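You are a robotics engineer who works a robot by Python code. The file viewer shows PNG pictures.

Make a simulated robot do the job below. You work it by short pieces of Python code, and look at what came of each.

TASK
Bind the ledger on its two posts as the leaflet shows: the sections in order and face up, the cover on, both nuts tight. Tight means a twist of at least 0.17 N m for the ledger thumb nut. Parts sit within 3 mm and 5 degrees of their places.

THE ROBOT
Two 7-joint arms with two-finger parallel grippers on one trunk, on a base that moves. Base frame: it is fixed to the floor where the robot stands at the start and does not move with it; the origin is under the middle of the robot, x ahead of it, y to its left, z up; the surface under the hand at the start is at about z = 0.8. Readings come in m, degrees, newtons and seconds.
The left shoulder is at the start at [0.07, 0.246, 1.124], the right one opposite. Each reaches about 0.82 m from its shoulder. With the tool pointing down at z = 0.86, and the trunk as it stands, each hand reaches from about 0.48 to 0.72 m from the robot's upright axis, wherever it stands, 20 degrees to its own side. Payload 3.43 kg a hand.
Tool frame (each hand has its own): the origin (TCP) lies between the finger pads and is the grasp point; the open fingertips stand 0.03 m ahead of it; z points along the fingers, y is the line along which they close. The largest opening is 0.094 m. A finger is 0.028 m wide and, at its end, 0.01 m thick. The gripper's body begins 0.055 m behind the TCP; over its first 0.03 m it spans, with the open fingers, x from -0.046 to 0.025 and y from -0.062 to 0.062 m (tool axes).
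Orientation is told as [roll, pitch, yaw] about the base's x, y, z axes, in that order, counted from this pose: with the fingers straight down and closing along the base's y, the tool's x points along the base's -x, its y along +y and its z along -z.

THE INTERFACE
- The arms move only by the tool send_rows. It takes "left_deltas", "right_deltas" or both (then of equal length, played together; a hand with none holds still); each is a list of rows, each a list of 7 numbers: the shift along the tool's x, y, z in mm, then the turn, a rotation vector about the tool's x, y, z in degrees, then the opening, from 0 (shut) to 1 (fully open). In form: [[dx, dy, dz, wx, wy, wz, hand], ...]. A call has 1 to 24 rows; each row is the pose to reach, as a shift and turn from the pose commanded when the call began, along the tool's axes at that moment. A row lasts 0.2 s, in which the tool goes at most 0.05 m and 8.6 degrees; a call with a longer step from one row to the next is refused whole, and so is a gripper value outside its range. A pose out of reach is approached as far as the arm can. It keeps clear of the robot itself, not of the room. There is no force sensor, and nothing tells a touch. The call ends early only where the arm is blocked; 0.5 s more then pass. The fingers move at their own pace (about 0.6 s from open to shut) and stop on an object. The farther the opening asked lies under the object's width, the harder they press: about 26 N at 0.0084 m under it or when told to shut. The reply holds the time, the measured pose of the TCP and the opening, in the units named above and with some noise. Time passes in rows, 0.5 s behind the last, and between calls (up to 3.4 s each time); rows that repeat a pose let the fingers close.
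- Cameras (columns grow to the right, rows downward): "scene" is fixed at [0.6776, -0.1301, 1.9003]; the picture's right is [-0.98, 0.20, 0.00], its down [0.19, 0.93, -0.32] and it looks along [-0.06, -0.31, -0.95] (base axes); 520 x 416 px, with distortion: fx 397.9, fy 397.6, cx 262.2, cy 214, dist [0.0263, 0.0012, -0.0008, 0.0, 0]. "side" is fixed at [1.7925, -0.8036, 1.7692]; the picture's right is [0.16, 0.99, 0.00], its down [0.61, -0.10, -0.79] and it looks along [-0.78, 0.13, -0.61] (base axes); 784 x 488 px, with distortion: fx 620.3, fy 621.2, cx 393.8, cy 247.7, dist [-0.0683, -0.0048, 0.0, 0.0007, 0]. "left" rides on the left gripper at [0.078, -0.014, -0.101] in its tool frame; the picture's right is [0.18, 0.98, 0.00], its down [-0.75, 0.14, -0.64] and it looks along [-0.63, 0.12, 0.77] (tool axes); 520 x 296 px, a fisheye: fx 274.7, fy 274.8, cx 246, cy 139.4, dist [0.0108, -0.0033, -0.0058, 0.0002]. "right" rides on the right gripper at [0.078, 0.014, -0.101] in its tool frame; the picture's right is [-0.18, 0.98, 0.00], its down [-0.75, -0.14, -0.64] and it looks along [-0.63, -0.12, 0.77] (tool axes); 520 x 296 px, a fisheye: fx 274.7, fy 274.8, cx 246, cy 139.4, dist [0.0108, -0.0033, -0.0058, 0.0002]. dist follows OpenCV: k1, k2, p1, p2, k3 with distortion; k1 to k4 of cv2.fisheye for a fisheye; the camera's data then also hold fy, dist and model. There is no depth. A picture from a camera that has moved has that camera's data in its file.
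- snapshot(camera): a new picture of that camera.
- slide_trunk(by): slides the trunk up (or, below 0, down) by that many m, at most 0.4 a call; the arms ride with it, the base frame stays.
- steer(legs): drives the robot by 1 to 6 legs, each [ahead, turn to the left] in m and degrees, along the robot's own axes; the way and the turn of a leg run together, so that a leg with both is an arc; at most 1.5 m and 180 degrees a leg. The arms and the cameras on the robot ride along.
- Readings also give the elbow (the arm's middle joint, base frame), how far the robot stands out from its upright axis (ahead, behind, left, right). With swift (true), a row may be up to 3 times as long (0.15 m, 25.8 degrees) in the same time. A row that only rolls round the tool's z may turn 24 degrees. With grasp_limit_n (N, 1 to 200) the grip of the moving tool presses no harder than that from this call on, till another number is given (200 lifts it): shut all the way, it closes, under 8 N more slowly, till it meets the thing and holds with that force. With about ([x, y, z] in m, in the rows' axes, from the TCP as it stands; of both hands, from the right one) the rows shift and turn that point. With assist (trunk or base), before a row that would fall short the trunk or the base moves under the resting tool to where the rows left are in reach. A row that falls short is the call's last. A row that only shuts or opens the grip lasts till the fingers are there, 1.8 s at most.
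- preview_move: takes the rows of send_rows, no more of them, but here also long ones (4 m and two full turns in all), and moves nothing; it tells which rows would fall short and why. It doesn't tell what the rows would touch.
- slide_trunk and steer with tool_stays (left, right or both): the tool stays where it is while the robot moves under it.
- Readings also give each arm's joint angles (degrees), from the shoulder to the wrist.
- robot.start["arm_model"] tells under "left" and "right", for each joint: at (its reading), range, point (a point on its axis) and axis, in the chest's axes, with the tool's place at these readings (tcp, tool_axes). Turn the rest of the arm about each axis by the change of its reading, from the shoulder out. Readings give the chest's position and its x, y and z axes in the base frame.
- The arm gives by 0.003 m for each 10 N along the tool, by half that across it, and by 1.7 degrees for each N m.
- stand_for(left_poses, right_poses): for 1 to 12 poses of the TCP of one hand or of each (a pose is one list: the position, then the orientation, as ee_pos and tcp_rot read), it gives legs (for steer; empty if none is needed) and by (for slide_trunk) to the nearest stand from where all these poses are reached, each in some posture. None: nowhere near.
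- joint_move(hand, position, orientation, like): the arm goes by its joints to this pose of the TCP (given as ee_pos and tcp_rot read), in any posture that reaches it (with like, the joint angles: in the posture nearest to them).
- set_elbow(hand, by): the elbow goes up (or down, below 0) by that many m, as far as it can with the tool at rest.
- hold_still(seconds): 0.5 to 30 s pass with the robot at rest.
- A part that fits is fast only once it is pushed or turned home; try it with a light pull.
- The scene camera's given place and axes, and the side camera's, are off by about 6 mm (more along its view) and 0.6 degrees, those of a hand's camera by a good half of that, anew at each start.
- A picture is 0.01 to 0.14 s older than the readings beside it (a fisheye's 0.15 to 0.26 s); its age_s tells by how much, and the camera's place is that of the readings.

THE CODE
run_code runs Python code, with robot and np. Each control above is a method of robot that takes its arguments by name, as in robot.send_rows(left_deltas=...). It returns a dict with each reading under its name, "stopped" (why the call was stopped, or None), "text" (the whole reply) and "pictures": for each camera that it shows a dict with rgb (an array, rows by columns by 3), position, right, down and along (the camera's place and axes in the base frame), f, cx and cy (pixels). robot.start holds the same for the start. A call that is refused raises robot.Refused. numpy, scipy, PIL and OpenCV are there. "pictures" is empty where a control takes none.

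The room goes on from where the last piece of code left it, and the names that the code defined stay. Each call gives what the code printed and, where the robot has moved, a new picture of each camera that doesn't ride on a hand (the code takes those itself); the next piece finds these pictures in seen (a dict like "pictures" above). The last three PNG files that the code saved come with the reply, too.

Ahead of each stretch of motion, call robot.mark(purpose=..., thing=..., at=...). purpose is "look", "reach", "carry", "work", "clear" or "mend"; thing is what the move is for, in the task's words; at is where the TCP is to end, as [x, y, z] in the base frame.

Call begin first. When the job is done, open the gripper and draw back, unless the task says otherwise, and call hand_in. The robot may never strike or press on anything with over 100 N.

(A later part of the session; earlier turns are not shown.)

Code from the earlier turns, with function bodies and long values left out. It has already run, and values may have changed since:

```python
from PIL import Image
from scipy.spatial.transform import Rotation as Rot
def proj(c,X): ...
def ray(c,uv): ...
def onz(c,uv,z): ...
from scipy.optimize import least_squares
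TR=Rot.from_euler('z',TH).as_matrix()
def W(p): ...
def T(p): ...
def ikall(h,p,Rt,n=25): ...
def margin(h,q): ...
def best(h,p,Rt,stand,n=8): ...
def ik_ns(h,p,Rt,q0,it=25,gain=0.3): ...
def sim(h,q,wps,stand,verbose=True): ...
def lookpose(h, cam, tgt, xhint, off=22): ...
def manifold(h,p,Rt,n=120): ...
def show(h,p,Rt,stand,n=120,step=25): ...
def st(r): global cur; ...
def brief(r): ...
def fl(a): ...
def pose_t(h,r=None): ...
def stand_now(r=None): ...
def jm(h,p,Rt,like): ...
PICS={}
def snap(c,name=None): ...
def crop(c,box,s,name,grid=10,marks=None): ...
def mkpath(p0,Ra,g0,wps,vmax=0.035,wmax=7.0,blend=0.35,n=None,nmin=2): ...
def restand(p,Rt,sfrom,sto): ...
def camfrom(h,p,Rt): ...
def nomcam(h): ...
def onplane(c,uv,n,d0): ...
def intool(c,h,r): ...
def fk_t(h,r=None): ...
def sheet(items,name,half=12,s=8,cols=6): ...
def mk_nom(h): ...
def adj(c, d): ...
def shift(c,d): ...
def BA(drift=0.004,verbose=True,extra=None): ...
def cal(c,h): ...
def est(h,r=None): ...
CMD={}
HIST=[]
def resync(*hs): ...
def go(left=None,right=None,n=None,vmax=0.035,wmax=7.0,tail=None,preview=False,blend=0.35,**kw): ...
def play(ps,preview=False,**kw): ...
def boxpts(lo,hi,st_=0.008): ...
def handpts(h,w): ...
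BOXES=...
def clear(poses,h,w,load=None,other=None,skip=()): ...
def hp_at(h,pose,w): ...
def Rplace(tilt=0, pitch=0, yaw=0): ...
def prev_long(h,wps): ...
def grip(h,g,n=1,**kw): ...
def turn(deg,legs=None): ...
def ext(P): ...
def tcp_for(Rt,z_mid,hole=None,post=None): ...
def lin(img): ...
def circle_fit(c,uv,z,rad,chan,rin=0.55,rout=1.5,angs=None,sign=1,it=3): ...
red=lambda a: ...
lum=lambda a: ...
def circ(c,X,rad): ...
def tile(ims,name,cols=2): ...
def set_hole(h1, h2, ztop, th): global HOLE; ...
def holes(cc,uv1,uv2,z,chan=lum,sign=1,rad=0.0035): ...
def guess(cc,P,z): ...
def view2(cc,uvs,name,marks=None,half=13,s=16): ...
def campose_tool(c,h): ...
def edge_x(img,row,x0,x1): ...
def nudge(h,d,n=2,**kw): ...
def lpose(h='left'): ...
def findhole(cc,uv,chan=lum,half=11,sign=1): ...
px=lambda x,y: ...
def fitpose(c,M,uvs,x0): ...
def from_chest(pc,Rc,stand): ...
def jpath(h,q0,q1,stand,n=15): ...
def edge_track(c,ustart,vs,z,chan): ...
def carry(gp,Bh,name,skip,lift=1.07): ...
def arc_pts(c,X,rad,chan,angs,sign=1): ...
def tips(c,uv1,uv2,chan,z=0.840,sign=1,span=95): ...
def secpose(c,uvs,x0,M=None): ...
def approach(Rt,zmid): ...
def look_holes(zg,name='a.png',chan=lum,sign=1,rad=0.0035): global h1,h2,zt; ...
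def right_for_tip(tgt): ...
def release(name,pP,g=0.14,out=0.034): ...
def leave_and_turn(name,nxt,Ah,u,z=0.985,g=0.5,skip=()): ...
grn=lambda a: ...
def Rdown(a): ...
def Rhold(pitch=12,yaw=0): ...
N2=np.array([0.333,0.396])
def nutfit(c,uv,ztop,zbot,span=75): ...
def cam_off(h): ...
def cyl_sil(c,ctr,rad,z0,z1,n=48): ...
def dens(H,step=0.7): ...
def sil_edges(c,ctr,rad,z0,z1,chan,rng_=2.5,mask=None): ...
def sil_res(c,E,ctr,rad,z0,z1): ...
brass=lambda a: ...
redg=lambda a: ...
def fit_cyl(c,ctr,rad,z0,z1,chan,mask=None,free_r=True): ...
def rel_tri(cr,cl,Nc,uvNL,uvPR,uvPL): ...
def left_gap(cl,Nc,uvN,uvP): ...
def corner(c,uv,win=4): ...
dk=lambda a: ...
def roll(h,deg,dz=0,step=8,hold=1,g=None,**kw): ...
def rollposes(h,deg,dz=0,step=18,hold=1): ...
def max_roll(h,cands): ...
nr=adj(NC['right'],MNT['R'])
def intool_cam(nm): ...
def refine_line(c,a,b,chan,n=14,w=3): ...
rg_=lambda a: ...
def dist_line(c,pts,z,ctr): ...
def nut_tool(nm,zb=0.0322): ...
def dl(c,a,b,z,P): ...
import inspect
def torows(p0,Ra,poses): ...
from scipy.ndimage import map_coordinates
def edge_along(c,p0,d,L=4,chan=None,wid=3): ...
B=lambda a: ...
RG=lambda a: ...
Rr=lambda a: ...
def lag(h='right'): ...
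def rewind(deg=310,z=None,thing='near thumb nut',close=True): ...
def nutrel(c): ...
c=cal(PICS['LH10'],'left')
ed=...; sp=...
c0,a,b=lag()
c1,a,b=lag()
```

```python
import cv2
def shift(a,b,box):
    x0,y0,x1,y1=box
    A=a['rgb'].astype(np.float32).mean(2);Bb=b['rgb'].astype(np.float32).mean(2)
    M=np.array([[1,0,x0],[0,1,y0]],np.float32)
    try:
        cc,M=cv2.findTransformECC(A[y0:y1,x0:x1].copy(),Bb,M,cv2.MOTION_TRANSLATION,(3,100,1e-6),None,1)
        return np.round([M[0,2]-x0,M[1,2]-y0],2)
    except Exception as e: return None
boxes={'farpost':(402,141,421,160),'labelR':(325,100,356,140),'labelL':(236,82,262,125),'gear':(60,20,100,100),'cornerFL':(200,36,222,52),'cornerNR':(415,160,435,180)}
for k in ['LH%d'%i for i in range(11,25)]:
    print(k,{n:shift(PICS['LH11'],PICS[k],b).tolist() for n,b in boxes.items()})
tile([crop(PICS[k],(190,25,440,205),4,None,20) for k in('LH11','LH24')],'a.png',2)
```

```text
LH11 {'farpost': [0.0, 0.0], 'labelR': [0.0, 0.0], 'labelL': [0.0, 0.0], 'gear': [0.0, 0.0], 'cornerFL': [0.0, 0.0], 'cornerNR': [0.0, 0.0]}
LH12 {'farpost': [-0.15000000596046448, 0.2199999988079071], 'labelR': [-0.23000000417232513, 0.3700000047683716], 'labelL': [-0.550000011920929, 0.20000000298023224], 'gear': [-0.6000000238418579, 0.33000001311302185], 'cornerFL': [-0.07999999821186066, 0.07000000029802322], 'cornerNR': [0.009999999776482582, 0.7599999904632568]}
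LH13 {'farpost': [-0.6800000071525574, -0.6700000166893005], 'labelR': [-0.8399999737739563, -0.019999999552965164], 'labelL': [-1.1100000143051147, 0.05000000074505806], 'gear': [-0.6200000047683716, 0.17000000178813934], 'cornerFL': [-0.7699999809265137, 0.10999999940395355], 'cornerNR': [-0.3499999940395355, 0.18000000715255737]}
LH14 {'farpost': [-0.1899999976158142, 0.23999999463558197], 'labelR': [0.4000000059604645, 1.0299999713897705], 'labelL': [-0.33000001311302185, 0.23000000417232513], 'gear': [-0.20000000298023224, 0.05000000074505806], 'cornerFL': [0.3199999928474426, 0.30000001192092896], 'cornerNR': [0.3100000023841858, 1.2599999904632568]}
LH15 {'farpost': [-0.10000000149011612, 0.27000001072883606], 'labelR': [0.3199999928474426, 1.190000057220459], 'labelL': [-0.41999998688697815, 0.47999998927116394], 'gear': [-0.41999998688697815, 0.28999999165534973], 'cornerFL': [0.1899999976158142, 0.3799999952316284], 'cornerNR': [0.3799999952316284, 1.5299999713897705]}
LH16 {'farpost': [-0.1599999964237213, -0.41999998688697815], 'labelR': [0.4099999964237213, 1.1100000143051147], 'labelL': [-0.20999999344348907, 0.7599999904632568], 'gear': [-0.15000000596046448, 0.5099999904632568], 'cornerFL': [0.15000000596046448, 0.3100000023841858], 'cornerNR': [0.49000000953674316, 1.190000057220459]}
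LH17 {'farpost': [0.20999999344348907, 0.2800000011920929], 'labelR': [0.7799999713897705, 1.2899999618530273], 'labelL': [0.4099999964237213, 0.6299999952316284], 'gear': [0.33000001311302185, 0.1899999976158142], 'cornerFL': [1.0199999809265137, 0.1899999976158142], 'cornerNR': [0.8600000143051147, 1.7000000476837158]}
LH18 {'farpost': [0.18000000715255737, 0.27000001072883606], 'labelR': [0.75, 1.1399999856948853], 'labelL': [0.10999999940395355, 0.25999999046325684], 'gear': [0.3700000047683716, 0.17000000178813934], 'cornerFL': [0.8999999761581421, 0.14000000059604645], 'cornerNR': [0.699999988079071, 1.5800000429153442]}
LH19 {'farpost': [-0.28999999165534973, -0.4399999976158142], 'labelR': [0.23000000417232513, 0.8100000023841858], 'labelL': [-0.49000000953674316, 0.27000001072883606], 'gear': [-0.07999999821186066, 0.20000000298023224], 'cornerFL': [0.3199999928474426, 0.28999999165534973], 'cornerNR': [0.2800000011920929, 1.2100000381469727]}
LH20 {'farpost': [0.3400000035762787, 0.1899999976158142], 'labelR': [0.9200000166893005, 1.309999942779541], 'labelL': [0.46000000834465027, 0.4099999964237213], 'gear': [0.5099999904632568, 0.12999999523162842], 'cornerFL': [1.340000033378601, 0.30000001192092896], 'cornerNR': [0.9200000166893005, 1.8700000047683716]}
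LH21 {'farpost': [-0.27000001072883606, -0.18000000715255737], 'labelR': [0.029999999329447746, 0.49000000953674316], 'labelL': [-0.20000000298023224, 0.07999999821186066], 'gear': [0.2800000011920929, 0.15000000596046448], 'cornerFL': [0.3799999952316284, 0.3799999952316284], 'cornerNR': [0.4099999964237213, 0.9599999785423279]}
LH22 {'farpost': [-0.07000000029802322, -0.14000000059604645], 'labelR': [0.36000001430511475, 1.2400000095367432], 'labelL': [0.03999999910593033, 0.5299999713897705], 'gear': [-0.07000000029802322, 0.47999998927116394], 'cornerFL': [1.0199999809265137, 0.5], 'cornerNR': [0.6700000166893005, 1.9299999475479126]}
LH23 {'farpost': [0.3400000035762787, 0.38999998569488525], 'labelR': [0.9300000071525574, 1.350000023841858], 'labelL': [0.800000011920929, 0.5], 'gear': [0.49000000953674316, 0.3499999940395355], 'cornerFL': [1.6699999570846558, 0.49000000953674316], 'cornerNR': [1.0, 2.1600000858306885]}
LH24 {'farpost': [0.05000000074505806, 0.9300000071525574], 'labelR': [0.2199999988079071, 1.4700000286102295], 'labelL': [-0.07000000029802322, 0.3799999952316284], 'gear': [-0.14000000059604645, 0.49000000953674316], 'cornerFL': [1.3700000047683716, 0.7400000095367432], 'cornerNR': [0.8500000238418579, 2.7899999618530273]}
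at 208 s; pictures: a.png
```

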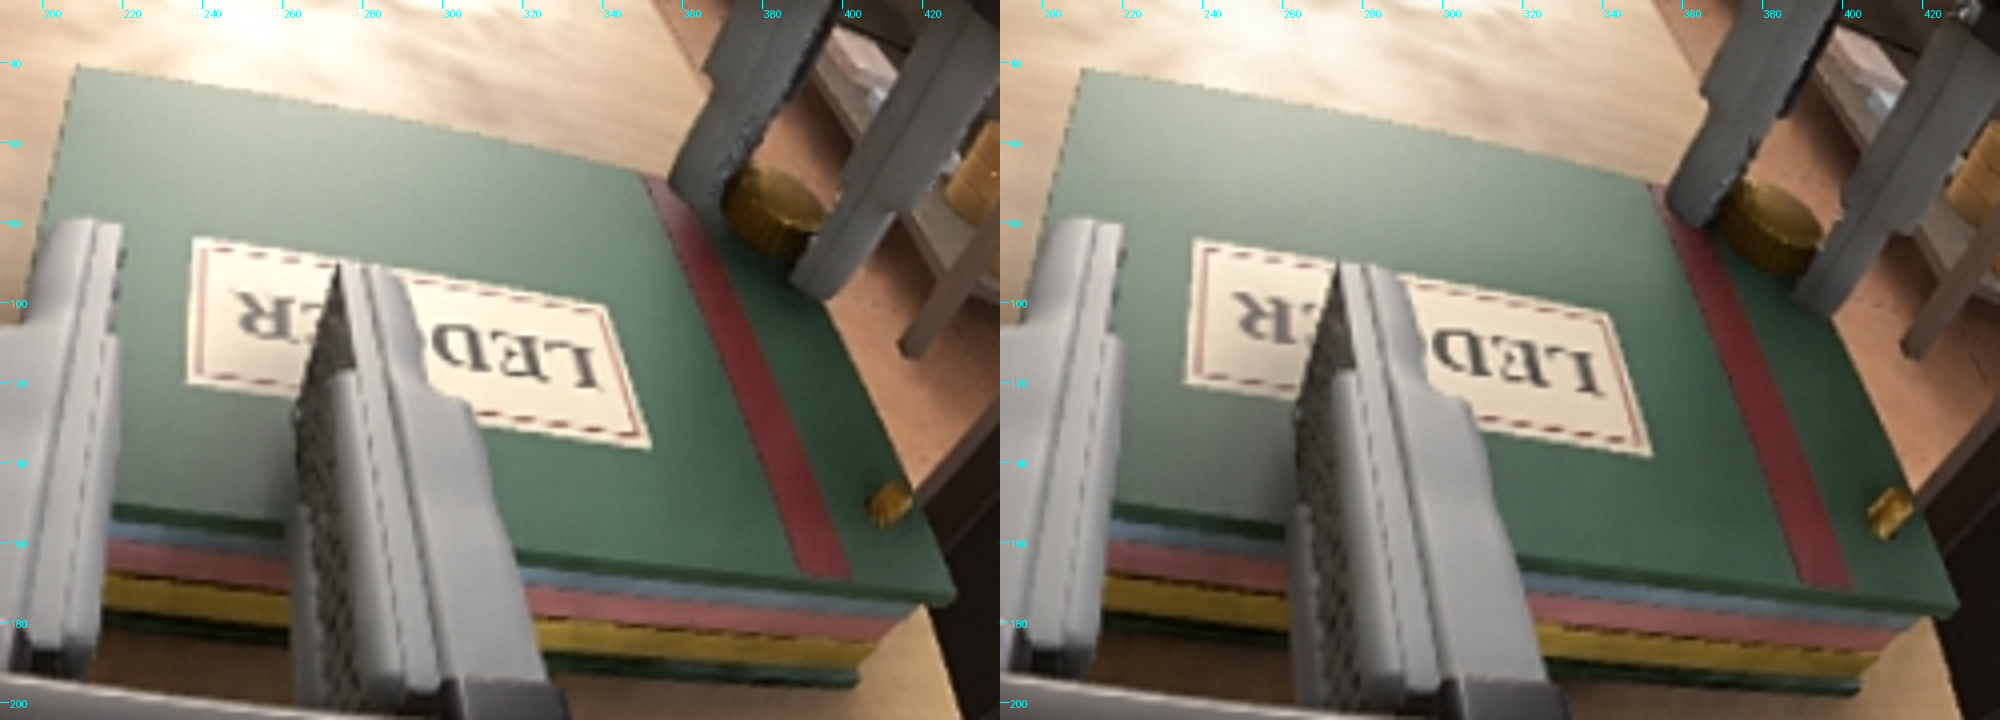

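```python
from scipy.ndimage import gaussian_filter1d
def nut_in_tool(c,x0=(0.0008,0.0003),zb=0.0326,h=0.009,rad=0.012):
    # fit centre from the near bottom rim and the far top rim
    g=c['rgb'].astype(float);g=(g[...,0]-g[...,2])/(g.sum(2)+15)
    g2=c['rgb'].astype(float);g2=g2[...,2]/(g2[...,0]+10)
    x=np.array(x0,float)
    for it in range(3):
        P=[]
        for z,angs in((zb,np.arange(-45,46,5)),(zb-h,180+np.arange(-35,36,5))):
            for a in np.radians(angs):
                d=np.array([np.cos(a),np.sin(a),0]);rs=np.linspace(rad-0.002,rad+0.002,41)
                p=proj(nr,np.r_[x,z]+rs[:,None]*d);v=map_coordinates(g2,[p[:,1],p[:,0]],order=3);dv=np.gradient(v);k=np.argmax(dv[2:-2])+2
                w=np.clip(dv-0.6*dv[k],0,None)+1e-12;w[np.abs(np.arange(41)-k)>8]=0;P.append(x+d[:2]*(rs*w).sum()/w.sum())
        P=np.array(P);s=least_squares(lambda y:np.hypot(*(P-y[:2]).T)-y[2],[*x,rad],loss='cauchy',f_scale=2e-4,x_scale=1e-3);x=s.x[:2]
    return s.x
ANG=np.arange(-70,70.1,0.5)
def unwrap(c,x,zb=0.0326,h=0.009,rad=0.012):
    a=np.radians(ANG);out=[]
    for z in np.linspace(zb-h-0.001,zb+0.001,23):
        p=proj(nr,np.c_[x[0]+rad*np.cos(a),x[1]+rad*np.sin(a),z+0*a]);out.append(map_coordinates(c['rgb'].astype(float)[...,:2].mean(2),[p[:,1],p[:,0]],order=3))
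    return np.array(out)
def knurl(c,x=None):
    if x is None: x=nut_in_tool(c)
    u=unwrap(c,x);s=np.log(u[8:18].mean(0)+3);s=s-gaussian_filter1d(s,10);return s,x,u
ims=[]
for k in ['RN1j','RN1k','RN1o','RN1r','RN1u','RN1v','RN1w','RN1x','RN1y','RN1z']:
    s,x,u=knurl(PICS[k]);win=np.hanning(len(ANG))
    Ns=np.arange(24,80,0.5);F=np.array([(s*win*np.exp(-1j*n*np.radians(ANG))).sum()/win.sum() for n in Ns]);j=np.argmax(np.abs(F))
    print(k,np.round(x*1000,2),'N',Ns[j],'amp',round(abs(F[j]),4),'ph',round(np.degrees(np.angle(F[j]))))
    v=np.log(u.clip(0)+3);v=v-gaussian_filter1d(v,10,axis=1)
    ims.append(Image.fromarray(np.clip(128+v*700,0,255).astype(np.uint8)).resize((281*4,23*4)).convert('RGB'))
tile(ims,'a.png',1)
```

```text
RN1j [-0.23  0.14 13.24] N 25.0 amp 0.0228 ph -100
RN1k [-0.25  0.2  13.19] N 26.0 amp 0.0219 ph -79
RN1o [-0.79  0.15 13.23] N 25.0 amp 0.0186 ph 81
RN1r [-0.77 -0.08 12.61] N 26.0 amp 0.0196 ph -156
RN1u [-0.5  -0.05 12.51] N 26.0 amp 0.0224 ph 8
RN1v [-2.08  0.42 12.31] N 28.5 amp 0.0195 ph 62
RN1w [-2.74  0.19 12.41] N 28.0 amp 0.0205 ph 30
RN1x [-1.35 -0.29 12.46] N 26.0 amp 0.0273 ph 29
RN1y [-0.93  0.53 12.23] N 28.0 amp 0.022 ph 144
RN1z [-0.77  0.15 12.42] N 24.0 amp 0.0176 ph 125
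at 208 s; pictures: a.png
```

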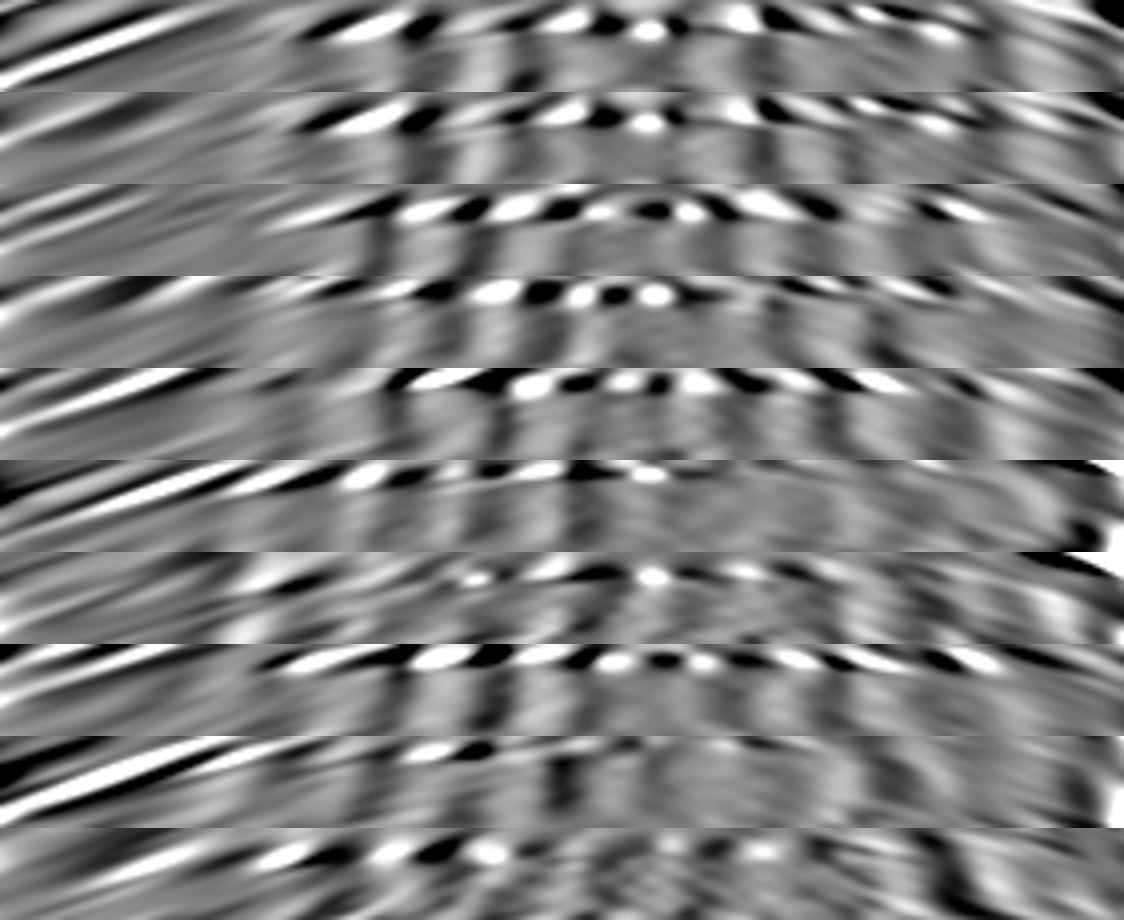

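```python
def strips(keys,name='a.png',same=True):
    ims=[];x=None;ss=[]
    for k in keys:
        s,x_,u=knurl(PICS[k],x if same else None);x=x_;ss.append(s)
        v=np.log(u.clip(0)+3);v=v-gaussian_filter1d(v,10,axis=1)
        ims.append(Image.fromarray(np.clip(128+v*700,0,255).astype(np.uint8)).resize((281*4,23*4)).convert('RGB'))
    tile(ims,name,1)
    m=(ANG>-32)&(ANG<42)
    for a,b in zip(ss,ss[1:]):
        cs=[np.corrcoef(a[m],np.roll(b,j)[m])[0,1] for j in range(-14,15)]
        print('corr0 %.2f best shift %.1f deg (%.2f)'%(cs[14],(np.argmax(cs)-14)*0.5,max(cs)))
r=play({'right':rollposes('right',124,dz=-0.0003,step=22.5)})
c1,a,b=lag();print('lag',a,b);PICS['S1']=c1;PICS['LH25']=snap('left')
r=play({'right':rollposes('right',6)})
c2,a,b=lag();print('lag',a,b);PICS['S2']=c2;PICS['LH26']=snap('left')
strips(['S1','S2'],'b.png')
tile([crop(PICS['LH22'],(350,50,420,110),10,None),crop(PICS['LH26'],(350,50,420,110),10,None),crop(c1,(190,40,300,126),6,None),crop(c2,(190,40,300,126),6,None)],'a.png',2)
```

```text
right at [0.0504 0.4698 0.8639] off mm [-2.4 -1.4  0.2] deg [-0.03 -0.26  0.1 ] w 0.0239 q [83.3, 21.4, 86.2, 105.0, 49.8, 103.5, 146.7]
lag 0.12542558542143042 0.10018030525622325
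right at [0.0506 0.4705 0.8641] off mm [-2.2 -0.7  0.4] deg [-0.15  0.06  0.36] w 0.0232 q [82.6, 21.3, 87.0, 104.6, 49.2, 104.4, 151.7]
lag 0.3853106939847485 0.3578753750021351
corr0 -0.42 best shift -4.0 deg (0.67)
at 211 s; pictures: scene, side, b.png, a.png
```

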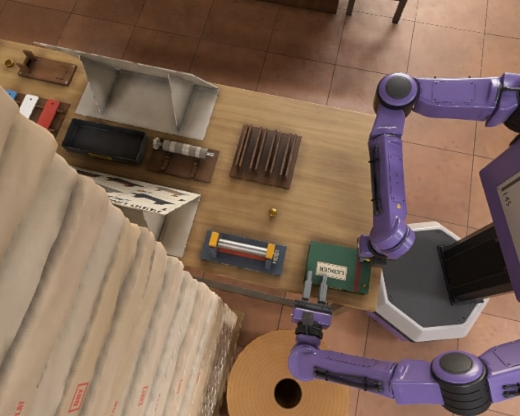

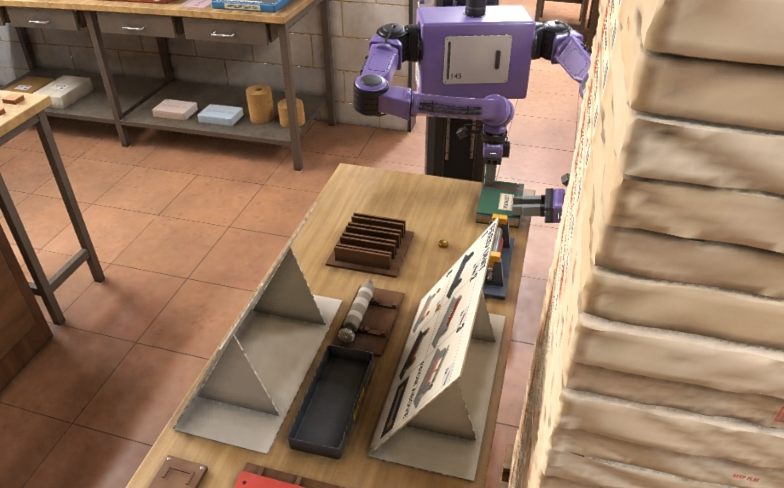

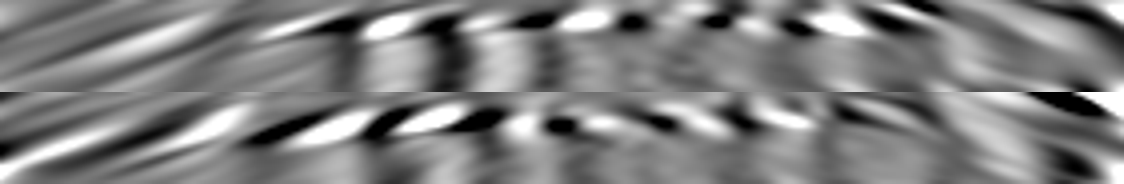

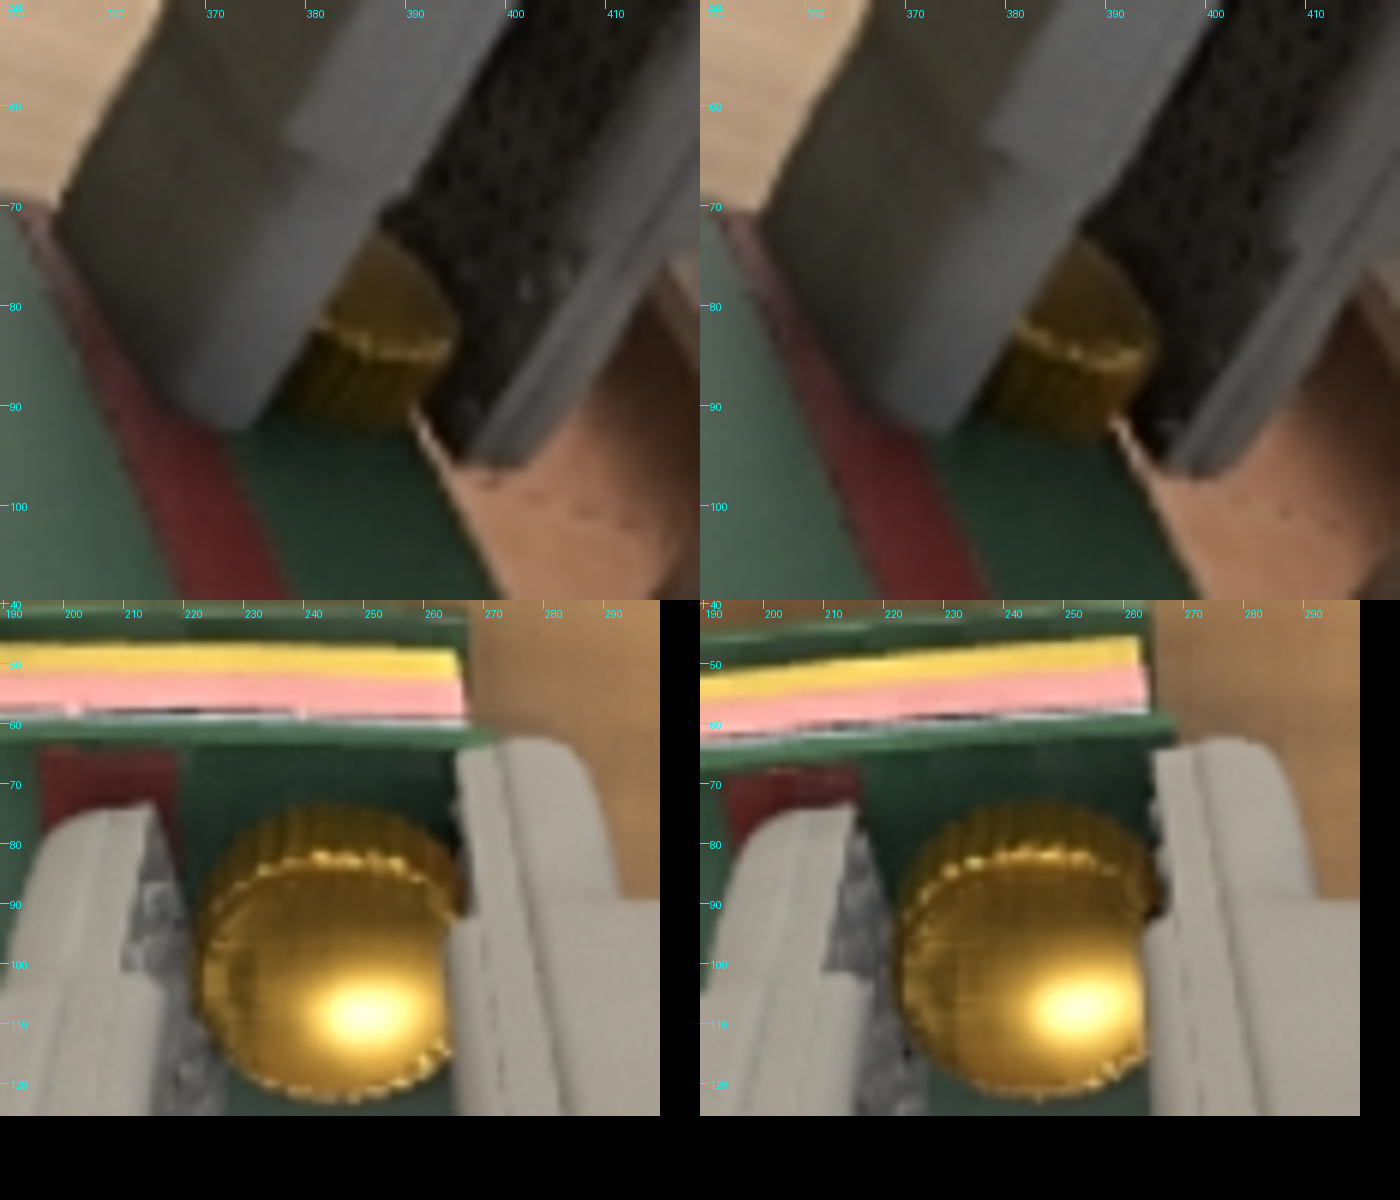

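```python
def rays_tool(uv):
    return np.array([ray(nr,p) for p in uv])
def cam_motion(a,b,zplane=0.0,verbose=False):
    # small motion of the right hand between pictures a and b from far features (floor) and near features (table, ledger)
    A=cv2.cvtColor(a['rgb'],cv2.COLOR_RGB2GRAY);Bb=cv2.cvtColor(b['rgb'],cv2.COLOR_RGB2GRAY)
    m=np.zeros_like(A);m[5:160,10:150]=255;m[5:50,150:330]=255;m[5:160,335:515]=255;m[160:290,450:515]=255
    p=cv2.goodFeaturesToTrack(A,300,0.01,5,mask=m)
    q,s,e=cv2.calcOpticalFlowPyrLK(A,Bb,p,None,winSize=(15,15),maxLevel=2,criteria=(3,50,1e-4))
    p=p[s[:,0]==1,0];q=q[s[:,0]==1,0]
    ca=cal(a,'right');pa,Ra=campose_tool(a,'right')
    X=[]
    for u in p:
        t=T(onz(ca,u,0.83));z=0.83
        if not(0.035<t[0]<0.2 and 0.45<t[1]<0.57):
            t=T(onz(ca,u,0.80))
            if not(t[0]>0 and 0<t[1]<0.6): t=T(onz(ca,u,0.15))
        X.append(Ra.T@(t-pa))
    X=np.array(X);p0=proj(nr,X)
    def res(x): return (proj(nr,Rot.from_rotvec(x[:3],degrees=True).inv().apply(X-x[3:]/1000))-p0-(q-p)).ravel()
    s=least_squares(res,np.zeros(6),loss='cauchy',f_scale=0.15)
    return np.round(s.x,3),len(X),round(float(np.median(np.abs(s.fun))),3)
c3,a,b=lag();print(a,b);PICS['S3']=c3
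print('S1->S2',cam_motion(PICS['S1'],PICS['S2']))
print('S2->now',cam_motion(PICS['S2'],c3))
print(HIST[-1]['text'])
print([h['text'][:200] for h in HIST if 'limit' in h['text']][-3:])
crop(c3,(0,0,520,296),2,'a.png',50);
```

```text
0.3853106939847485 0.3578753750021351
S1->S2 (array([ 1.097, -3.336,  0.338,  2.619, -1.518, -2.997]), 102, 8.188)
S2->now (array([-0.011,  0.032,  0.015, -0.082,  0.108, -0.176]), 135, 0.489)
clock: 211.3
left_ee_pos: [0.5158, -0.246, 0.8524]
left_tcp_rot: [-0.9, 80.3, 66.4]
left_gripper_width: 0.0281
left_joint angles: [87.4, 14.6, 34.2, 46.4, 68.2, -101.5, 82.3]
left_elbow: [0.3282, 0.0088, 1.0813]
right_ee_pos: [0.3575, -0.2939, 0.864]
right_tcp_rot: [0.1, 0.2, 73.6]
right_gripper_width: 0.0232
right_joint angles: [82.6, 21.3, 87.0, 104.6, 49.2, 104.4, 151.7]
right_elbow: [0.2595, -0.6147, 1.0814]
right joints allow a turn about the tool's z of: [70.0, -330.0]
trunk travel left (down, up): [-0.698, 0.142]
robot x, y, heading: [-0.0487, -0.2566, -5.8]
stands out: [0.671, 0.272, 0.376, 0.38]
chest position: [-0.0555, -0.2559, 1.1174]
chest axes: [[0.995, -0.0994, 0.001], [0.0994, 0.995, 0.0001], [-0.001, 0.0, 1.0]]
[]
at 211 s; pictures: a.png
```

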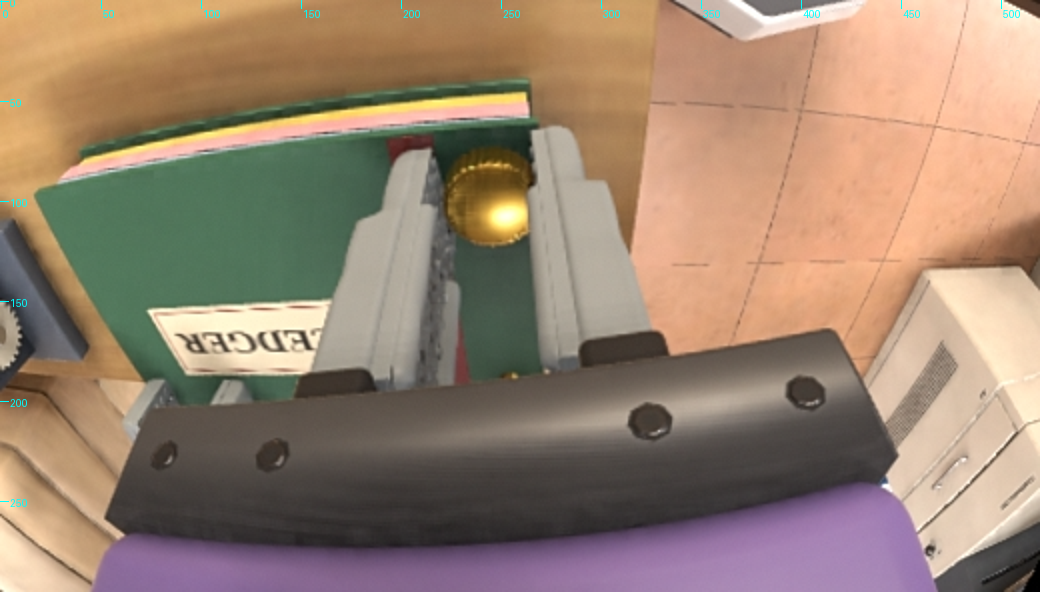

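```python
def avgpic(cam,n=6):
    cs=[snap(cam) for _ in range(n)];c=dict(cs[-1]);c['f32']=np.mean([x['rgb'].astype(np.float32) for x in cs],0);c['rgb']=np.clip(c['f32']+.5,0,255).astype(np.uint8);return c
A0=avgpic('right');AL0=avgpic('left',4)
robot.mark(purpose="clear",thing="near thumb nut",at=fl(W(CMD['right'][0])))
r=grip('right',0.42,1,grasp_limit_n=200)
snap('right');A1=avgpic('right');AL1=avgpic('left',4);print(lag()[1:])
PICS.update(A0=A0,A1=A1,AL0=AL0,AL1=AL1)
def cam_motion(a,b,mask=None):
    A=cv2.cvtColor(a['rgb'],cv2.COLOR_RGB2GRAY).astype(np.float32);Bb=cv2.cvtColor(b['rgb'],cv2.COLOR_RGB2GRAY).astype(np.float32)
    def nrm(I):
        I=np.log(I+8);return cv2.GaussianBlur(I,(0,0),0.8)-cv2.GaussianBlur(I,(0,0),5)
    A=nrm(A);Bb=nrm(Bb)
    m=np.zeros(A.shape,bool)
    if mask is None: m[5:135,10:150]=1;m[5:52,150:330]=1;m[5:150,350:515]=1;m[150:285,465:515]=1
    else: m=mask
    gy,gx=np.gradient(A);gm=np.hypot(gx,gy);yy,xx=np.nonzero(m&(gm>np.percentile(gm[m],80)))
    ca=cal(a,'right');pa,Ra=campose_tool(a,'right');X=[]
    for u in zip(xx,yy):
        d=TR.T@ray(ca,u);o=T(ca['position'])
        for z in(0.83,0.80,0.05):
            t=o+d*(z-o[2])/min(d[2],-0.2)
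            if z==0.83 and(0.035<t[0]<0.2 and 0.45<t[1]<0.57): break
            if z==0.80 and(t[0]>0 and 0<t[1]<0.6): break
        X.append(Ra.T@(t-pa))
    X=np.array(X);p0=proj(nr,X);P=np.c_[xx,yy].astype(float)
    from scipy.ndimage import spline_filter
    Bs=spline_filter(Bb,3)
    def res(x):
        q=P+proj(nr,Rot.from_rotvec(x[:3],degrees=True).inv().apply(X-x[3:]/1000))-p0
        return map_coordinates(Bs,[q[:,1],q[:,0]],order=3,prefilter=False,mode='nearest')-A[yy,xx]
    s=least_squares(res,np.full(6,1e-3),loss='cauchy',f_scale=0.02,diff_step=None,x_scale=0.1,jac='3-point')
    return np.round(s.x,3),len(X),round(float(np.median(np.abs(s.fun))),4)
print('S2->A0',cam_motion(PICS['S2'],A0))
print('A0->A1',cam_motion(A0,A1))
tile([crop(AL1,(340,40,440,140),8,None),crop(A1,(190,40,310,160),6,None)],'a.png',2)
```

```text
right at [0.0511 0.4709 0.8645] off mm [-1.7 -0.3  0.8] deg [-0.03 -0.07  0.01] w 0.0395 q [82.5, 21.3, 87.0, 104.7, 49.0, 104.4, 152.1]
(np.float64(-0.00674018922511328), np.float64(0.013838420644649914))
S2->A0 (array([-0.001,  0.   ,  0.   , -0.002, -0.003, -0.005]), 11467, 0.002)
A0->A1 (array([ 0.089,  0.009,  0.68 , -0.146, -0.57 ,  0.832]), 11467, 0.0125)
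at 212 s; pictures: scene, side, a.png
```

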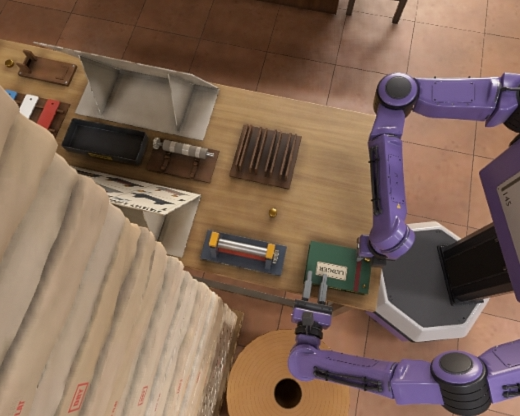

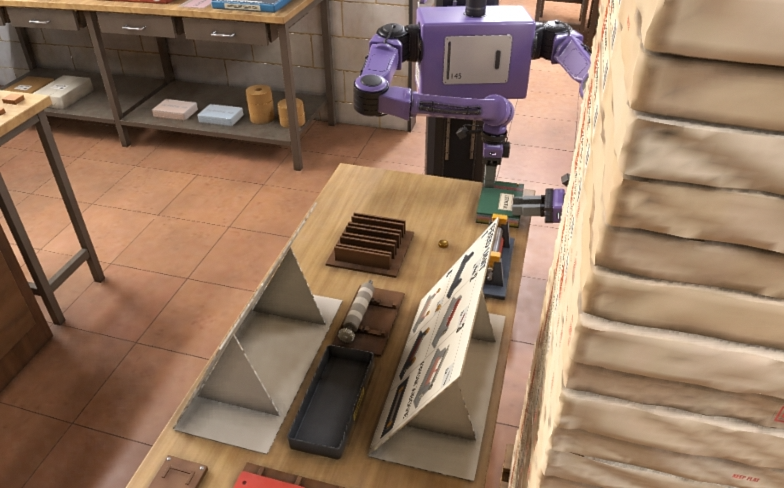

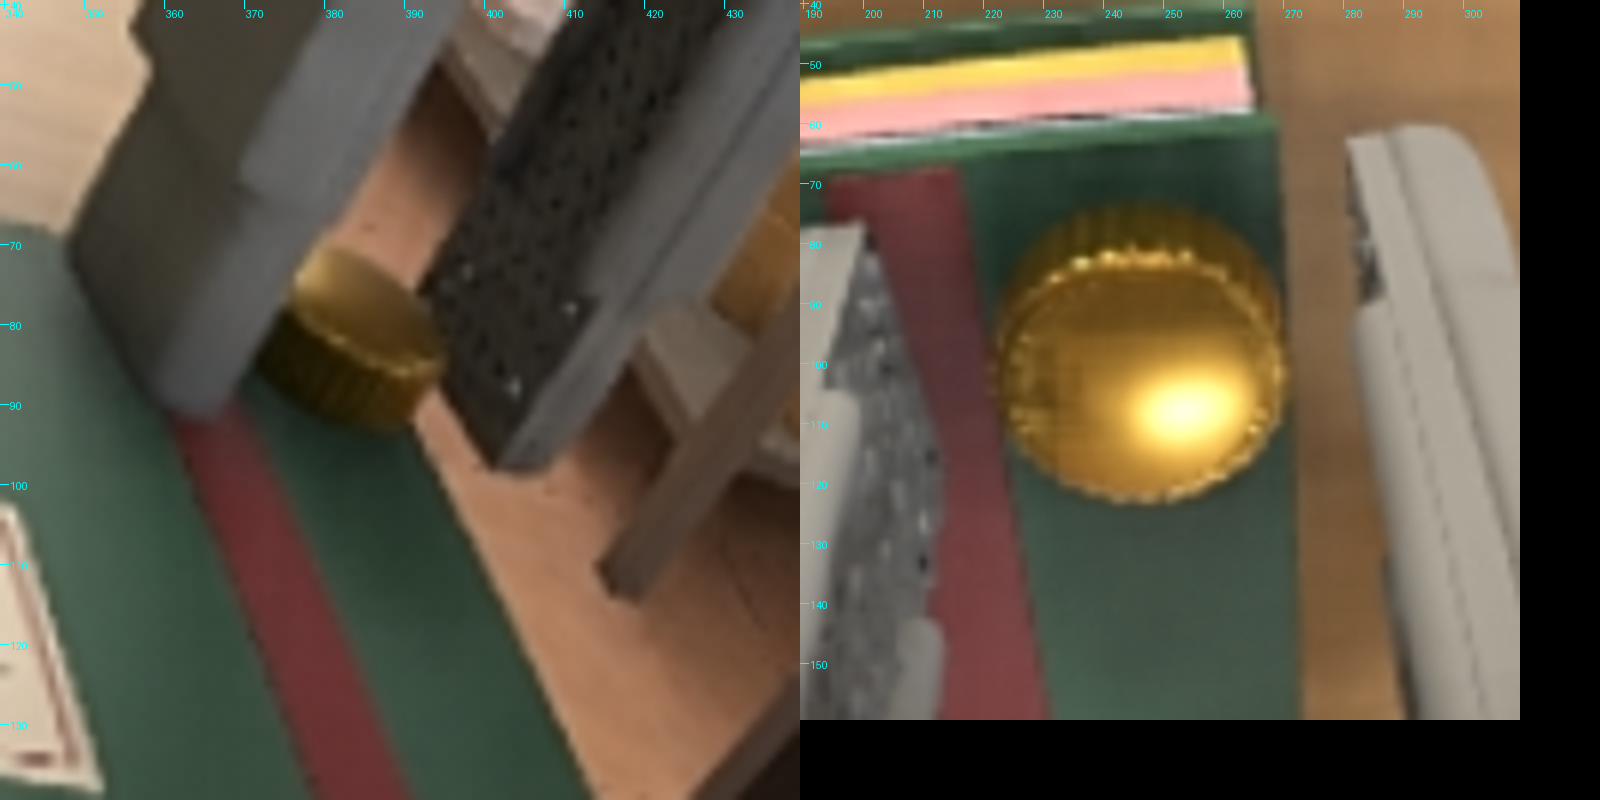

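```python
c=cal(AL1,'left');zc=0.831
sp=refine_line(c,(368,92),(396,155),RG);ed=refine_line(c,(400,108),(415,141),Rr)
def ln(c,pts,zc):
    X=np.array([T(onz(c,p,zc))[:2] for p in pts]);m=X.mean(0);t=np.linalg.svd(X-m)[2][0];t*=np.sign(t[1]);return m,t
m,t=ln(c,sp,zc);n=np.array([t[1],-t[0]]);m3,t3=ln(c,ed,zc);print('yaw',np.degrees(np.arctan2(-t[0],t[1])),(m3-m)@n*1000)
for off in(-0.0135,-0.0145):
    s=least_squares(lambda x:proj(c,W(np.r_[m+n*off+t*x[0],x[1]]))[0]-(384.3,78.3),[-0.03,0.845],x_scale=1e-3);print('nut top above cover',(s.x[1]-zc)*1000,m+n*off+t*s.x[0])
crop(c,(350,50,430,170),9,'a.png',10,[(384.3,78.3)]);
print(BOXES,N2)
```

```text
yaw 2.9171317192041277 -26.997813802642455
nut top above cover 11.030329927816606 [0.0513 0.472 ]
nut top above cover 10.27409445844385 [0.0503 0.4706]
{'table': ([0, 0, 0.7], [1.6, 0.6, 0.799]), 'rack': ([0.3, 0.133, 0.8], [0.484, 0.315, 0.86]), 'roller': ([0.27, 0.485, 0.8], [0.5, 0.572, 0.91]), 'sacks': ([0.39, 0.64, 0], [1.5, 1.5, 2]), 'leaf1': ([0.545, 0.39, 0.8], [1, 0.6, 1.07]), 'leaf2': ([0.59, 0, 0.8], [1, 0.2, 1.07]), 'roll': ([0.0, 0.68, 0], [0.35, 1.03, 0.71]), 'ledger': ([0.033, 0.45, 0.8], [0.21, 0.577, 0.835])} [0.333 0.396]
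at 212 s; pictures: a.png
```

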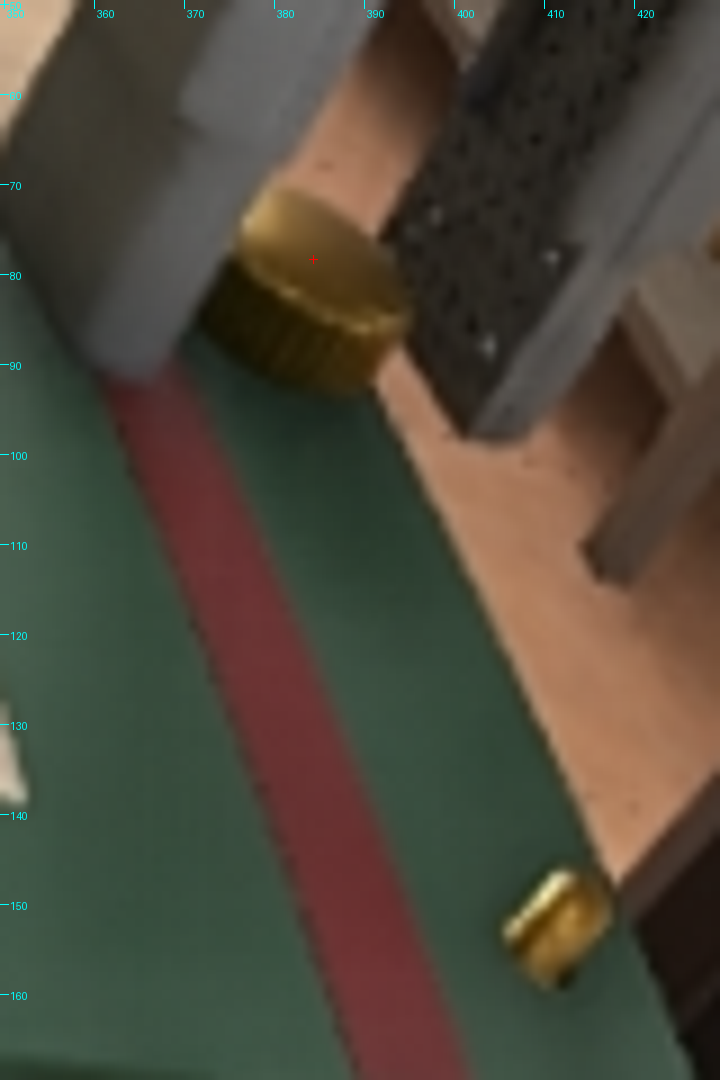

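```python
p,Rt=CMD['right']
def path_yaw(p0,a0,wps,a1,g0,g1,N):
    base=mkpath(p0,Rdown(0),g0,[(w,Rdown(0),g1) for w in wps],n=N)
    t=np.arange(1,N+1.);ta=1.0;vv=1/(N-ta)
    s=np.where(t<ta,.5*vv*t*t/ta,np.where(t>N-ta,1-.5*vv*(N-t)**2/ta,vv*(t-ta/2)))
    return [(b[0],Rdown(a0+(a1-a0)*x),b[2]) for b,x in zip(base,s)]
HV=np.array([N2[0]-0.004,N2[1]-0.002,0.915])
ps=path_yaw(p,-82,[np.r_[p[:2],0.90],np.array([0.075,0.455,0.925]),np.array([0.25,0.405,0.93]),HV],114,0.42,0.42,24)
print(np.round([q[0] for q in ps],3)[:8])
LHP=hp_at('left',CMD['left'],0.028)
print(clear(ps,'right',0.04,other=LHP,skip=('ledger',)))
play({'right':ps},preview=True)
G2=(np.array([N2[0],N2[1],0.8325]),Rdown(150),0.42)
ps2=mkpath(ps[-1][0],ps[-1][1],0.42,[(np.r_[N2,0.86],Rdown(150),0.42),G2],wmax=8)
print(len(ps2),clear(ps2,'right',0.04,other=LHP,skip=('table',)))
print(robot.preview_move(right_deltas=torows(*CMD['right'],ps[3::4]+ps2))['text'])
```

```text
[[0.053 0.471 0.869]
 [0.053 0.471 0.882]
 [0.056 0.469 0.895]
 [0.062 0.465 0.908]
 [0.07  0.46  0.916]
 [0.082 0.454 0.922]
 [0.095 0.45  0.925]
 [0.109 0.445 0.926]]
{'table': (0.04, 0), 'rack': (0.06, 23), 'roller': (0.063, 23), 'hand': (0.083, 0)}
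24 rows: every row is in reach
7 {'rack': (0.028, 6), 'roller': (0.01, 6), 'ledger': (0.086, 6), 'hand': (0.104, 6)}
every row is in reach
at 212 s; pictures: scene, side
```

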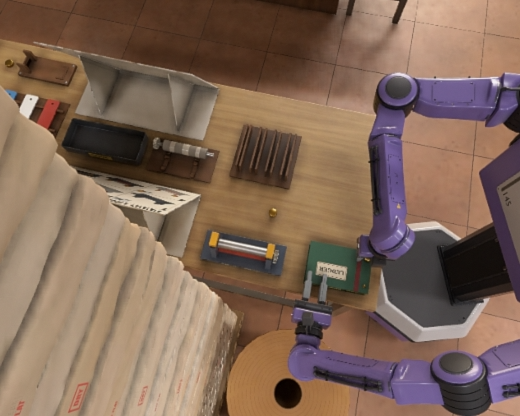

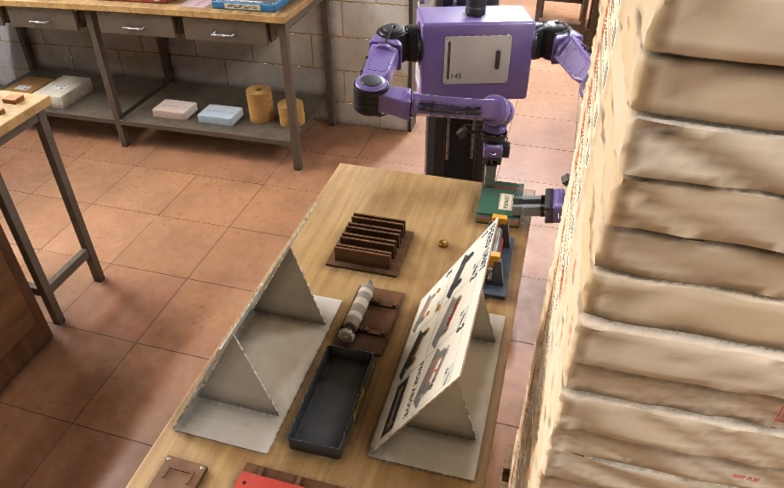

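```python
for a in(150,160,170,180): print(a,clear([(G2[0],Rdown(a))],'right',0.04,other=LHP,skip=('table',)))
robot.mark(purpose="reach",thing="second thumb nut",at=fl(W(G2[0])))
r=play({'right':ps})
snap('right');c=lpose('right');PICS['RN2a']=c
cc=cal(c,'right');uv=proj(cc,W(np.r_[N2,0.809]))[0];print(uv)
x0,y0=int(uv[0]),int(uv[1])
tile([crop(c,(0,0,520,296),2,None,50),crop(c,(x0-35,y0-35,x0+35,y0+35),8,None,10,[uv])],'a.png',2)
```

```text
150 {'rack': (0.028, 0), 'roller': (0.01, 0), 'ledger': (0.086, 0), 'hand': (0.104, 0)}
160 {'rack': (0.028, 0), 'roller': (0.022, 0), 'ledger': (0.086, 0), 'hand': (0.107, 0)}
170 {'rack': (0.03, 0), 'roller': (0.024, 0), 'ledger': (0.085, 0), 'hand': (0.116, 0)}
180 {'rack': (0.033, 0), 'roller': (0.027, 0), 'ledger': (0.085, 0)}
right at [0.3264 0.3927 0.9147] off mm [-2.6 -1.3 -0.3] deg [ 0.14 -0.05  0.2 ] w 0.0396 q [98.9, 18.2, 68.3, 53.2, 79.3, 96.1, -92.4]
  cam-pose right [0.3278 0.3921 0.9148] off [-1.2 -1.9 -0.2] [ 0.16 -0.13  0.17]
[252.4059  39.7304]
at 217 s; pictures: scene, side
```

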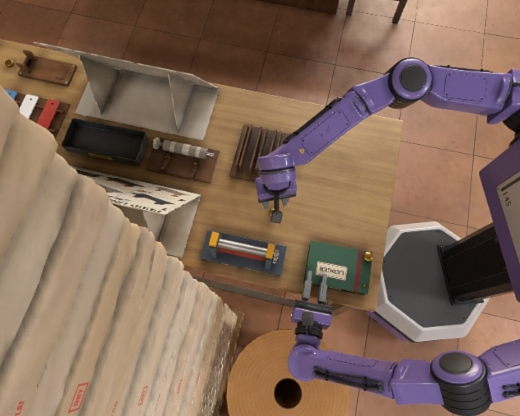

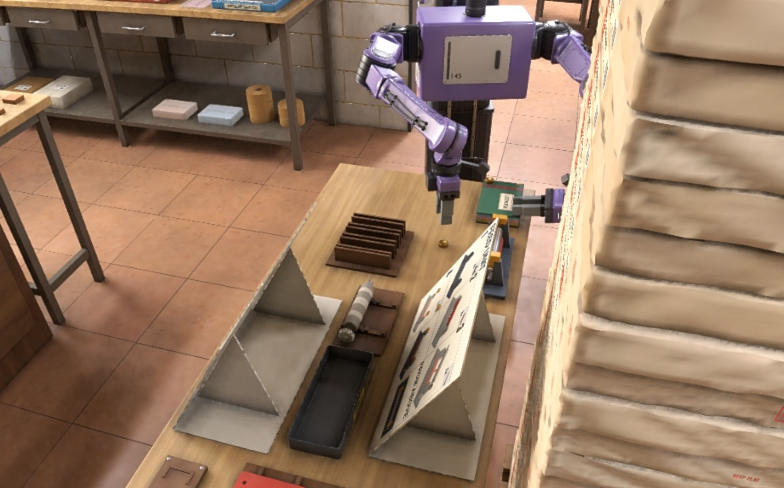

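```python
tile([crop(c,(0,0,520,296),2,None,50),crop(c,(x0-35,y0-35,x0+35,y0+35),8,None,10,[uv])],'n2.png',2)
x=nutfit(cc,uv,0.8085,0.7995)
```

```text
nut [0.3326 0.3961 0.011 ] med res 0.0003830525636366851
at 217 s; pictures: none, as the robot has not moved
```

```python
import os,time
print(os.getcwd(), [(f,os.path.getsize(f),round(time.time()-os.path.getmtime(f))) for f in os.listdir('.') if f in('a.png','n2.png','b.png')])
crop(c,(x0-35,y0-35,x0+35,y0+35),8,'n2b.png',10,[uv,proj(cc,W(np.r_[x[:2],0.8085]))[0]]);
```

```text
/workdir/runs/start0 [('a.png', 614094, 22), ('n2.png', 614094, 12), ('b.png', 93003, 173)]
at 217 s; pictures: n2b.png
```

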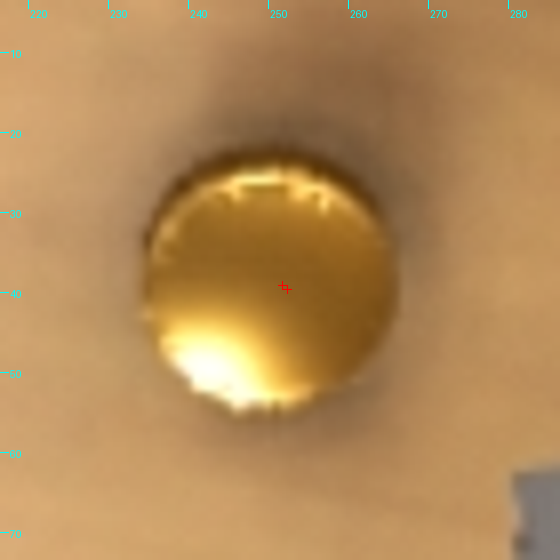

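```python
N2b=T(onz(cc,(250.3,39.5),0.8085))[:2];print(N2b)
tgt=np.r_[N2b+[0.001,0.001],0.8345]
ps2=mkpath(*CMD['right'],0.42,[(np.r_[tgt[:2],0.86],Rdown(168),0.42),(tgt,Rdown(168),0.42)],wmax=8,vmax=0.02);ps2.append(ps2[-1])
print(len(ps2),clear(ps2,'right',0.04,other=LHP,skip=('table',)))
t=play({'right':ps2},preview=True)
if 'every row' in t:
    r=play({'right':ps2})
    c=lpose('right');PICS['RN2b']=c;print(np.round(nut_in_tool(c,zb=0.0345)*1000,2))
    tile([crop(c,(190,40,310,160),6,None),crop(PICS['RN1b'],(190,40,310,160),6,None)],'a.png',2)
```

```text
[0.3315 0.3956]
11 {'rack': (0.032, 10), 'roller': (0.022, 7), 'ledger': (0.087, 9), 'hand': (0.114, 9)}
11 rows: every row is in reach
right at [0.3314 0.3953 0.8346] off mm [-1.1 -1.3  0.1] deg [0.19 0.05 0.02] w 0.0396 q [90.5, 14.6, 66.8, 46.4, 81.2, 87.8, -145.4]
  cam-pose right [0.3324 0.3946 0.8348] off [-0.1 -2.   0.3] [ 0.29  0.11 -0.01]
[ 1.02 -1.65 12.6 ]
at 220 s; pictures: scene, side, a.png
```

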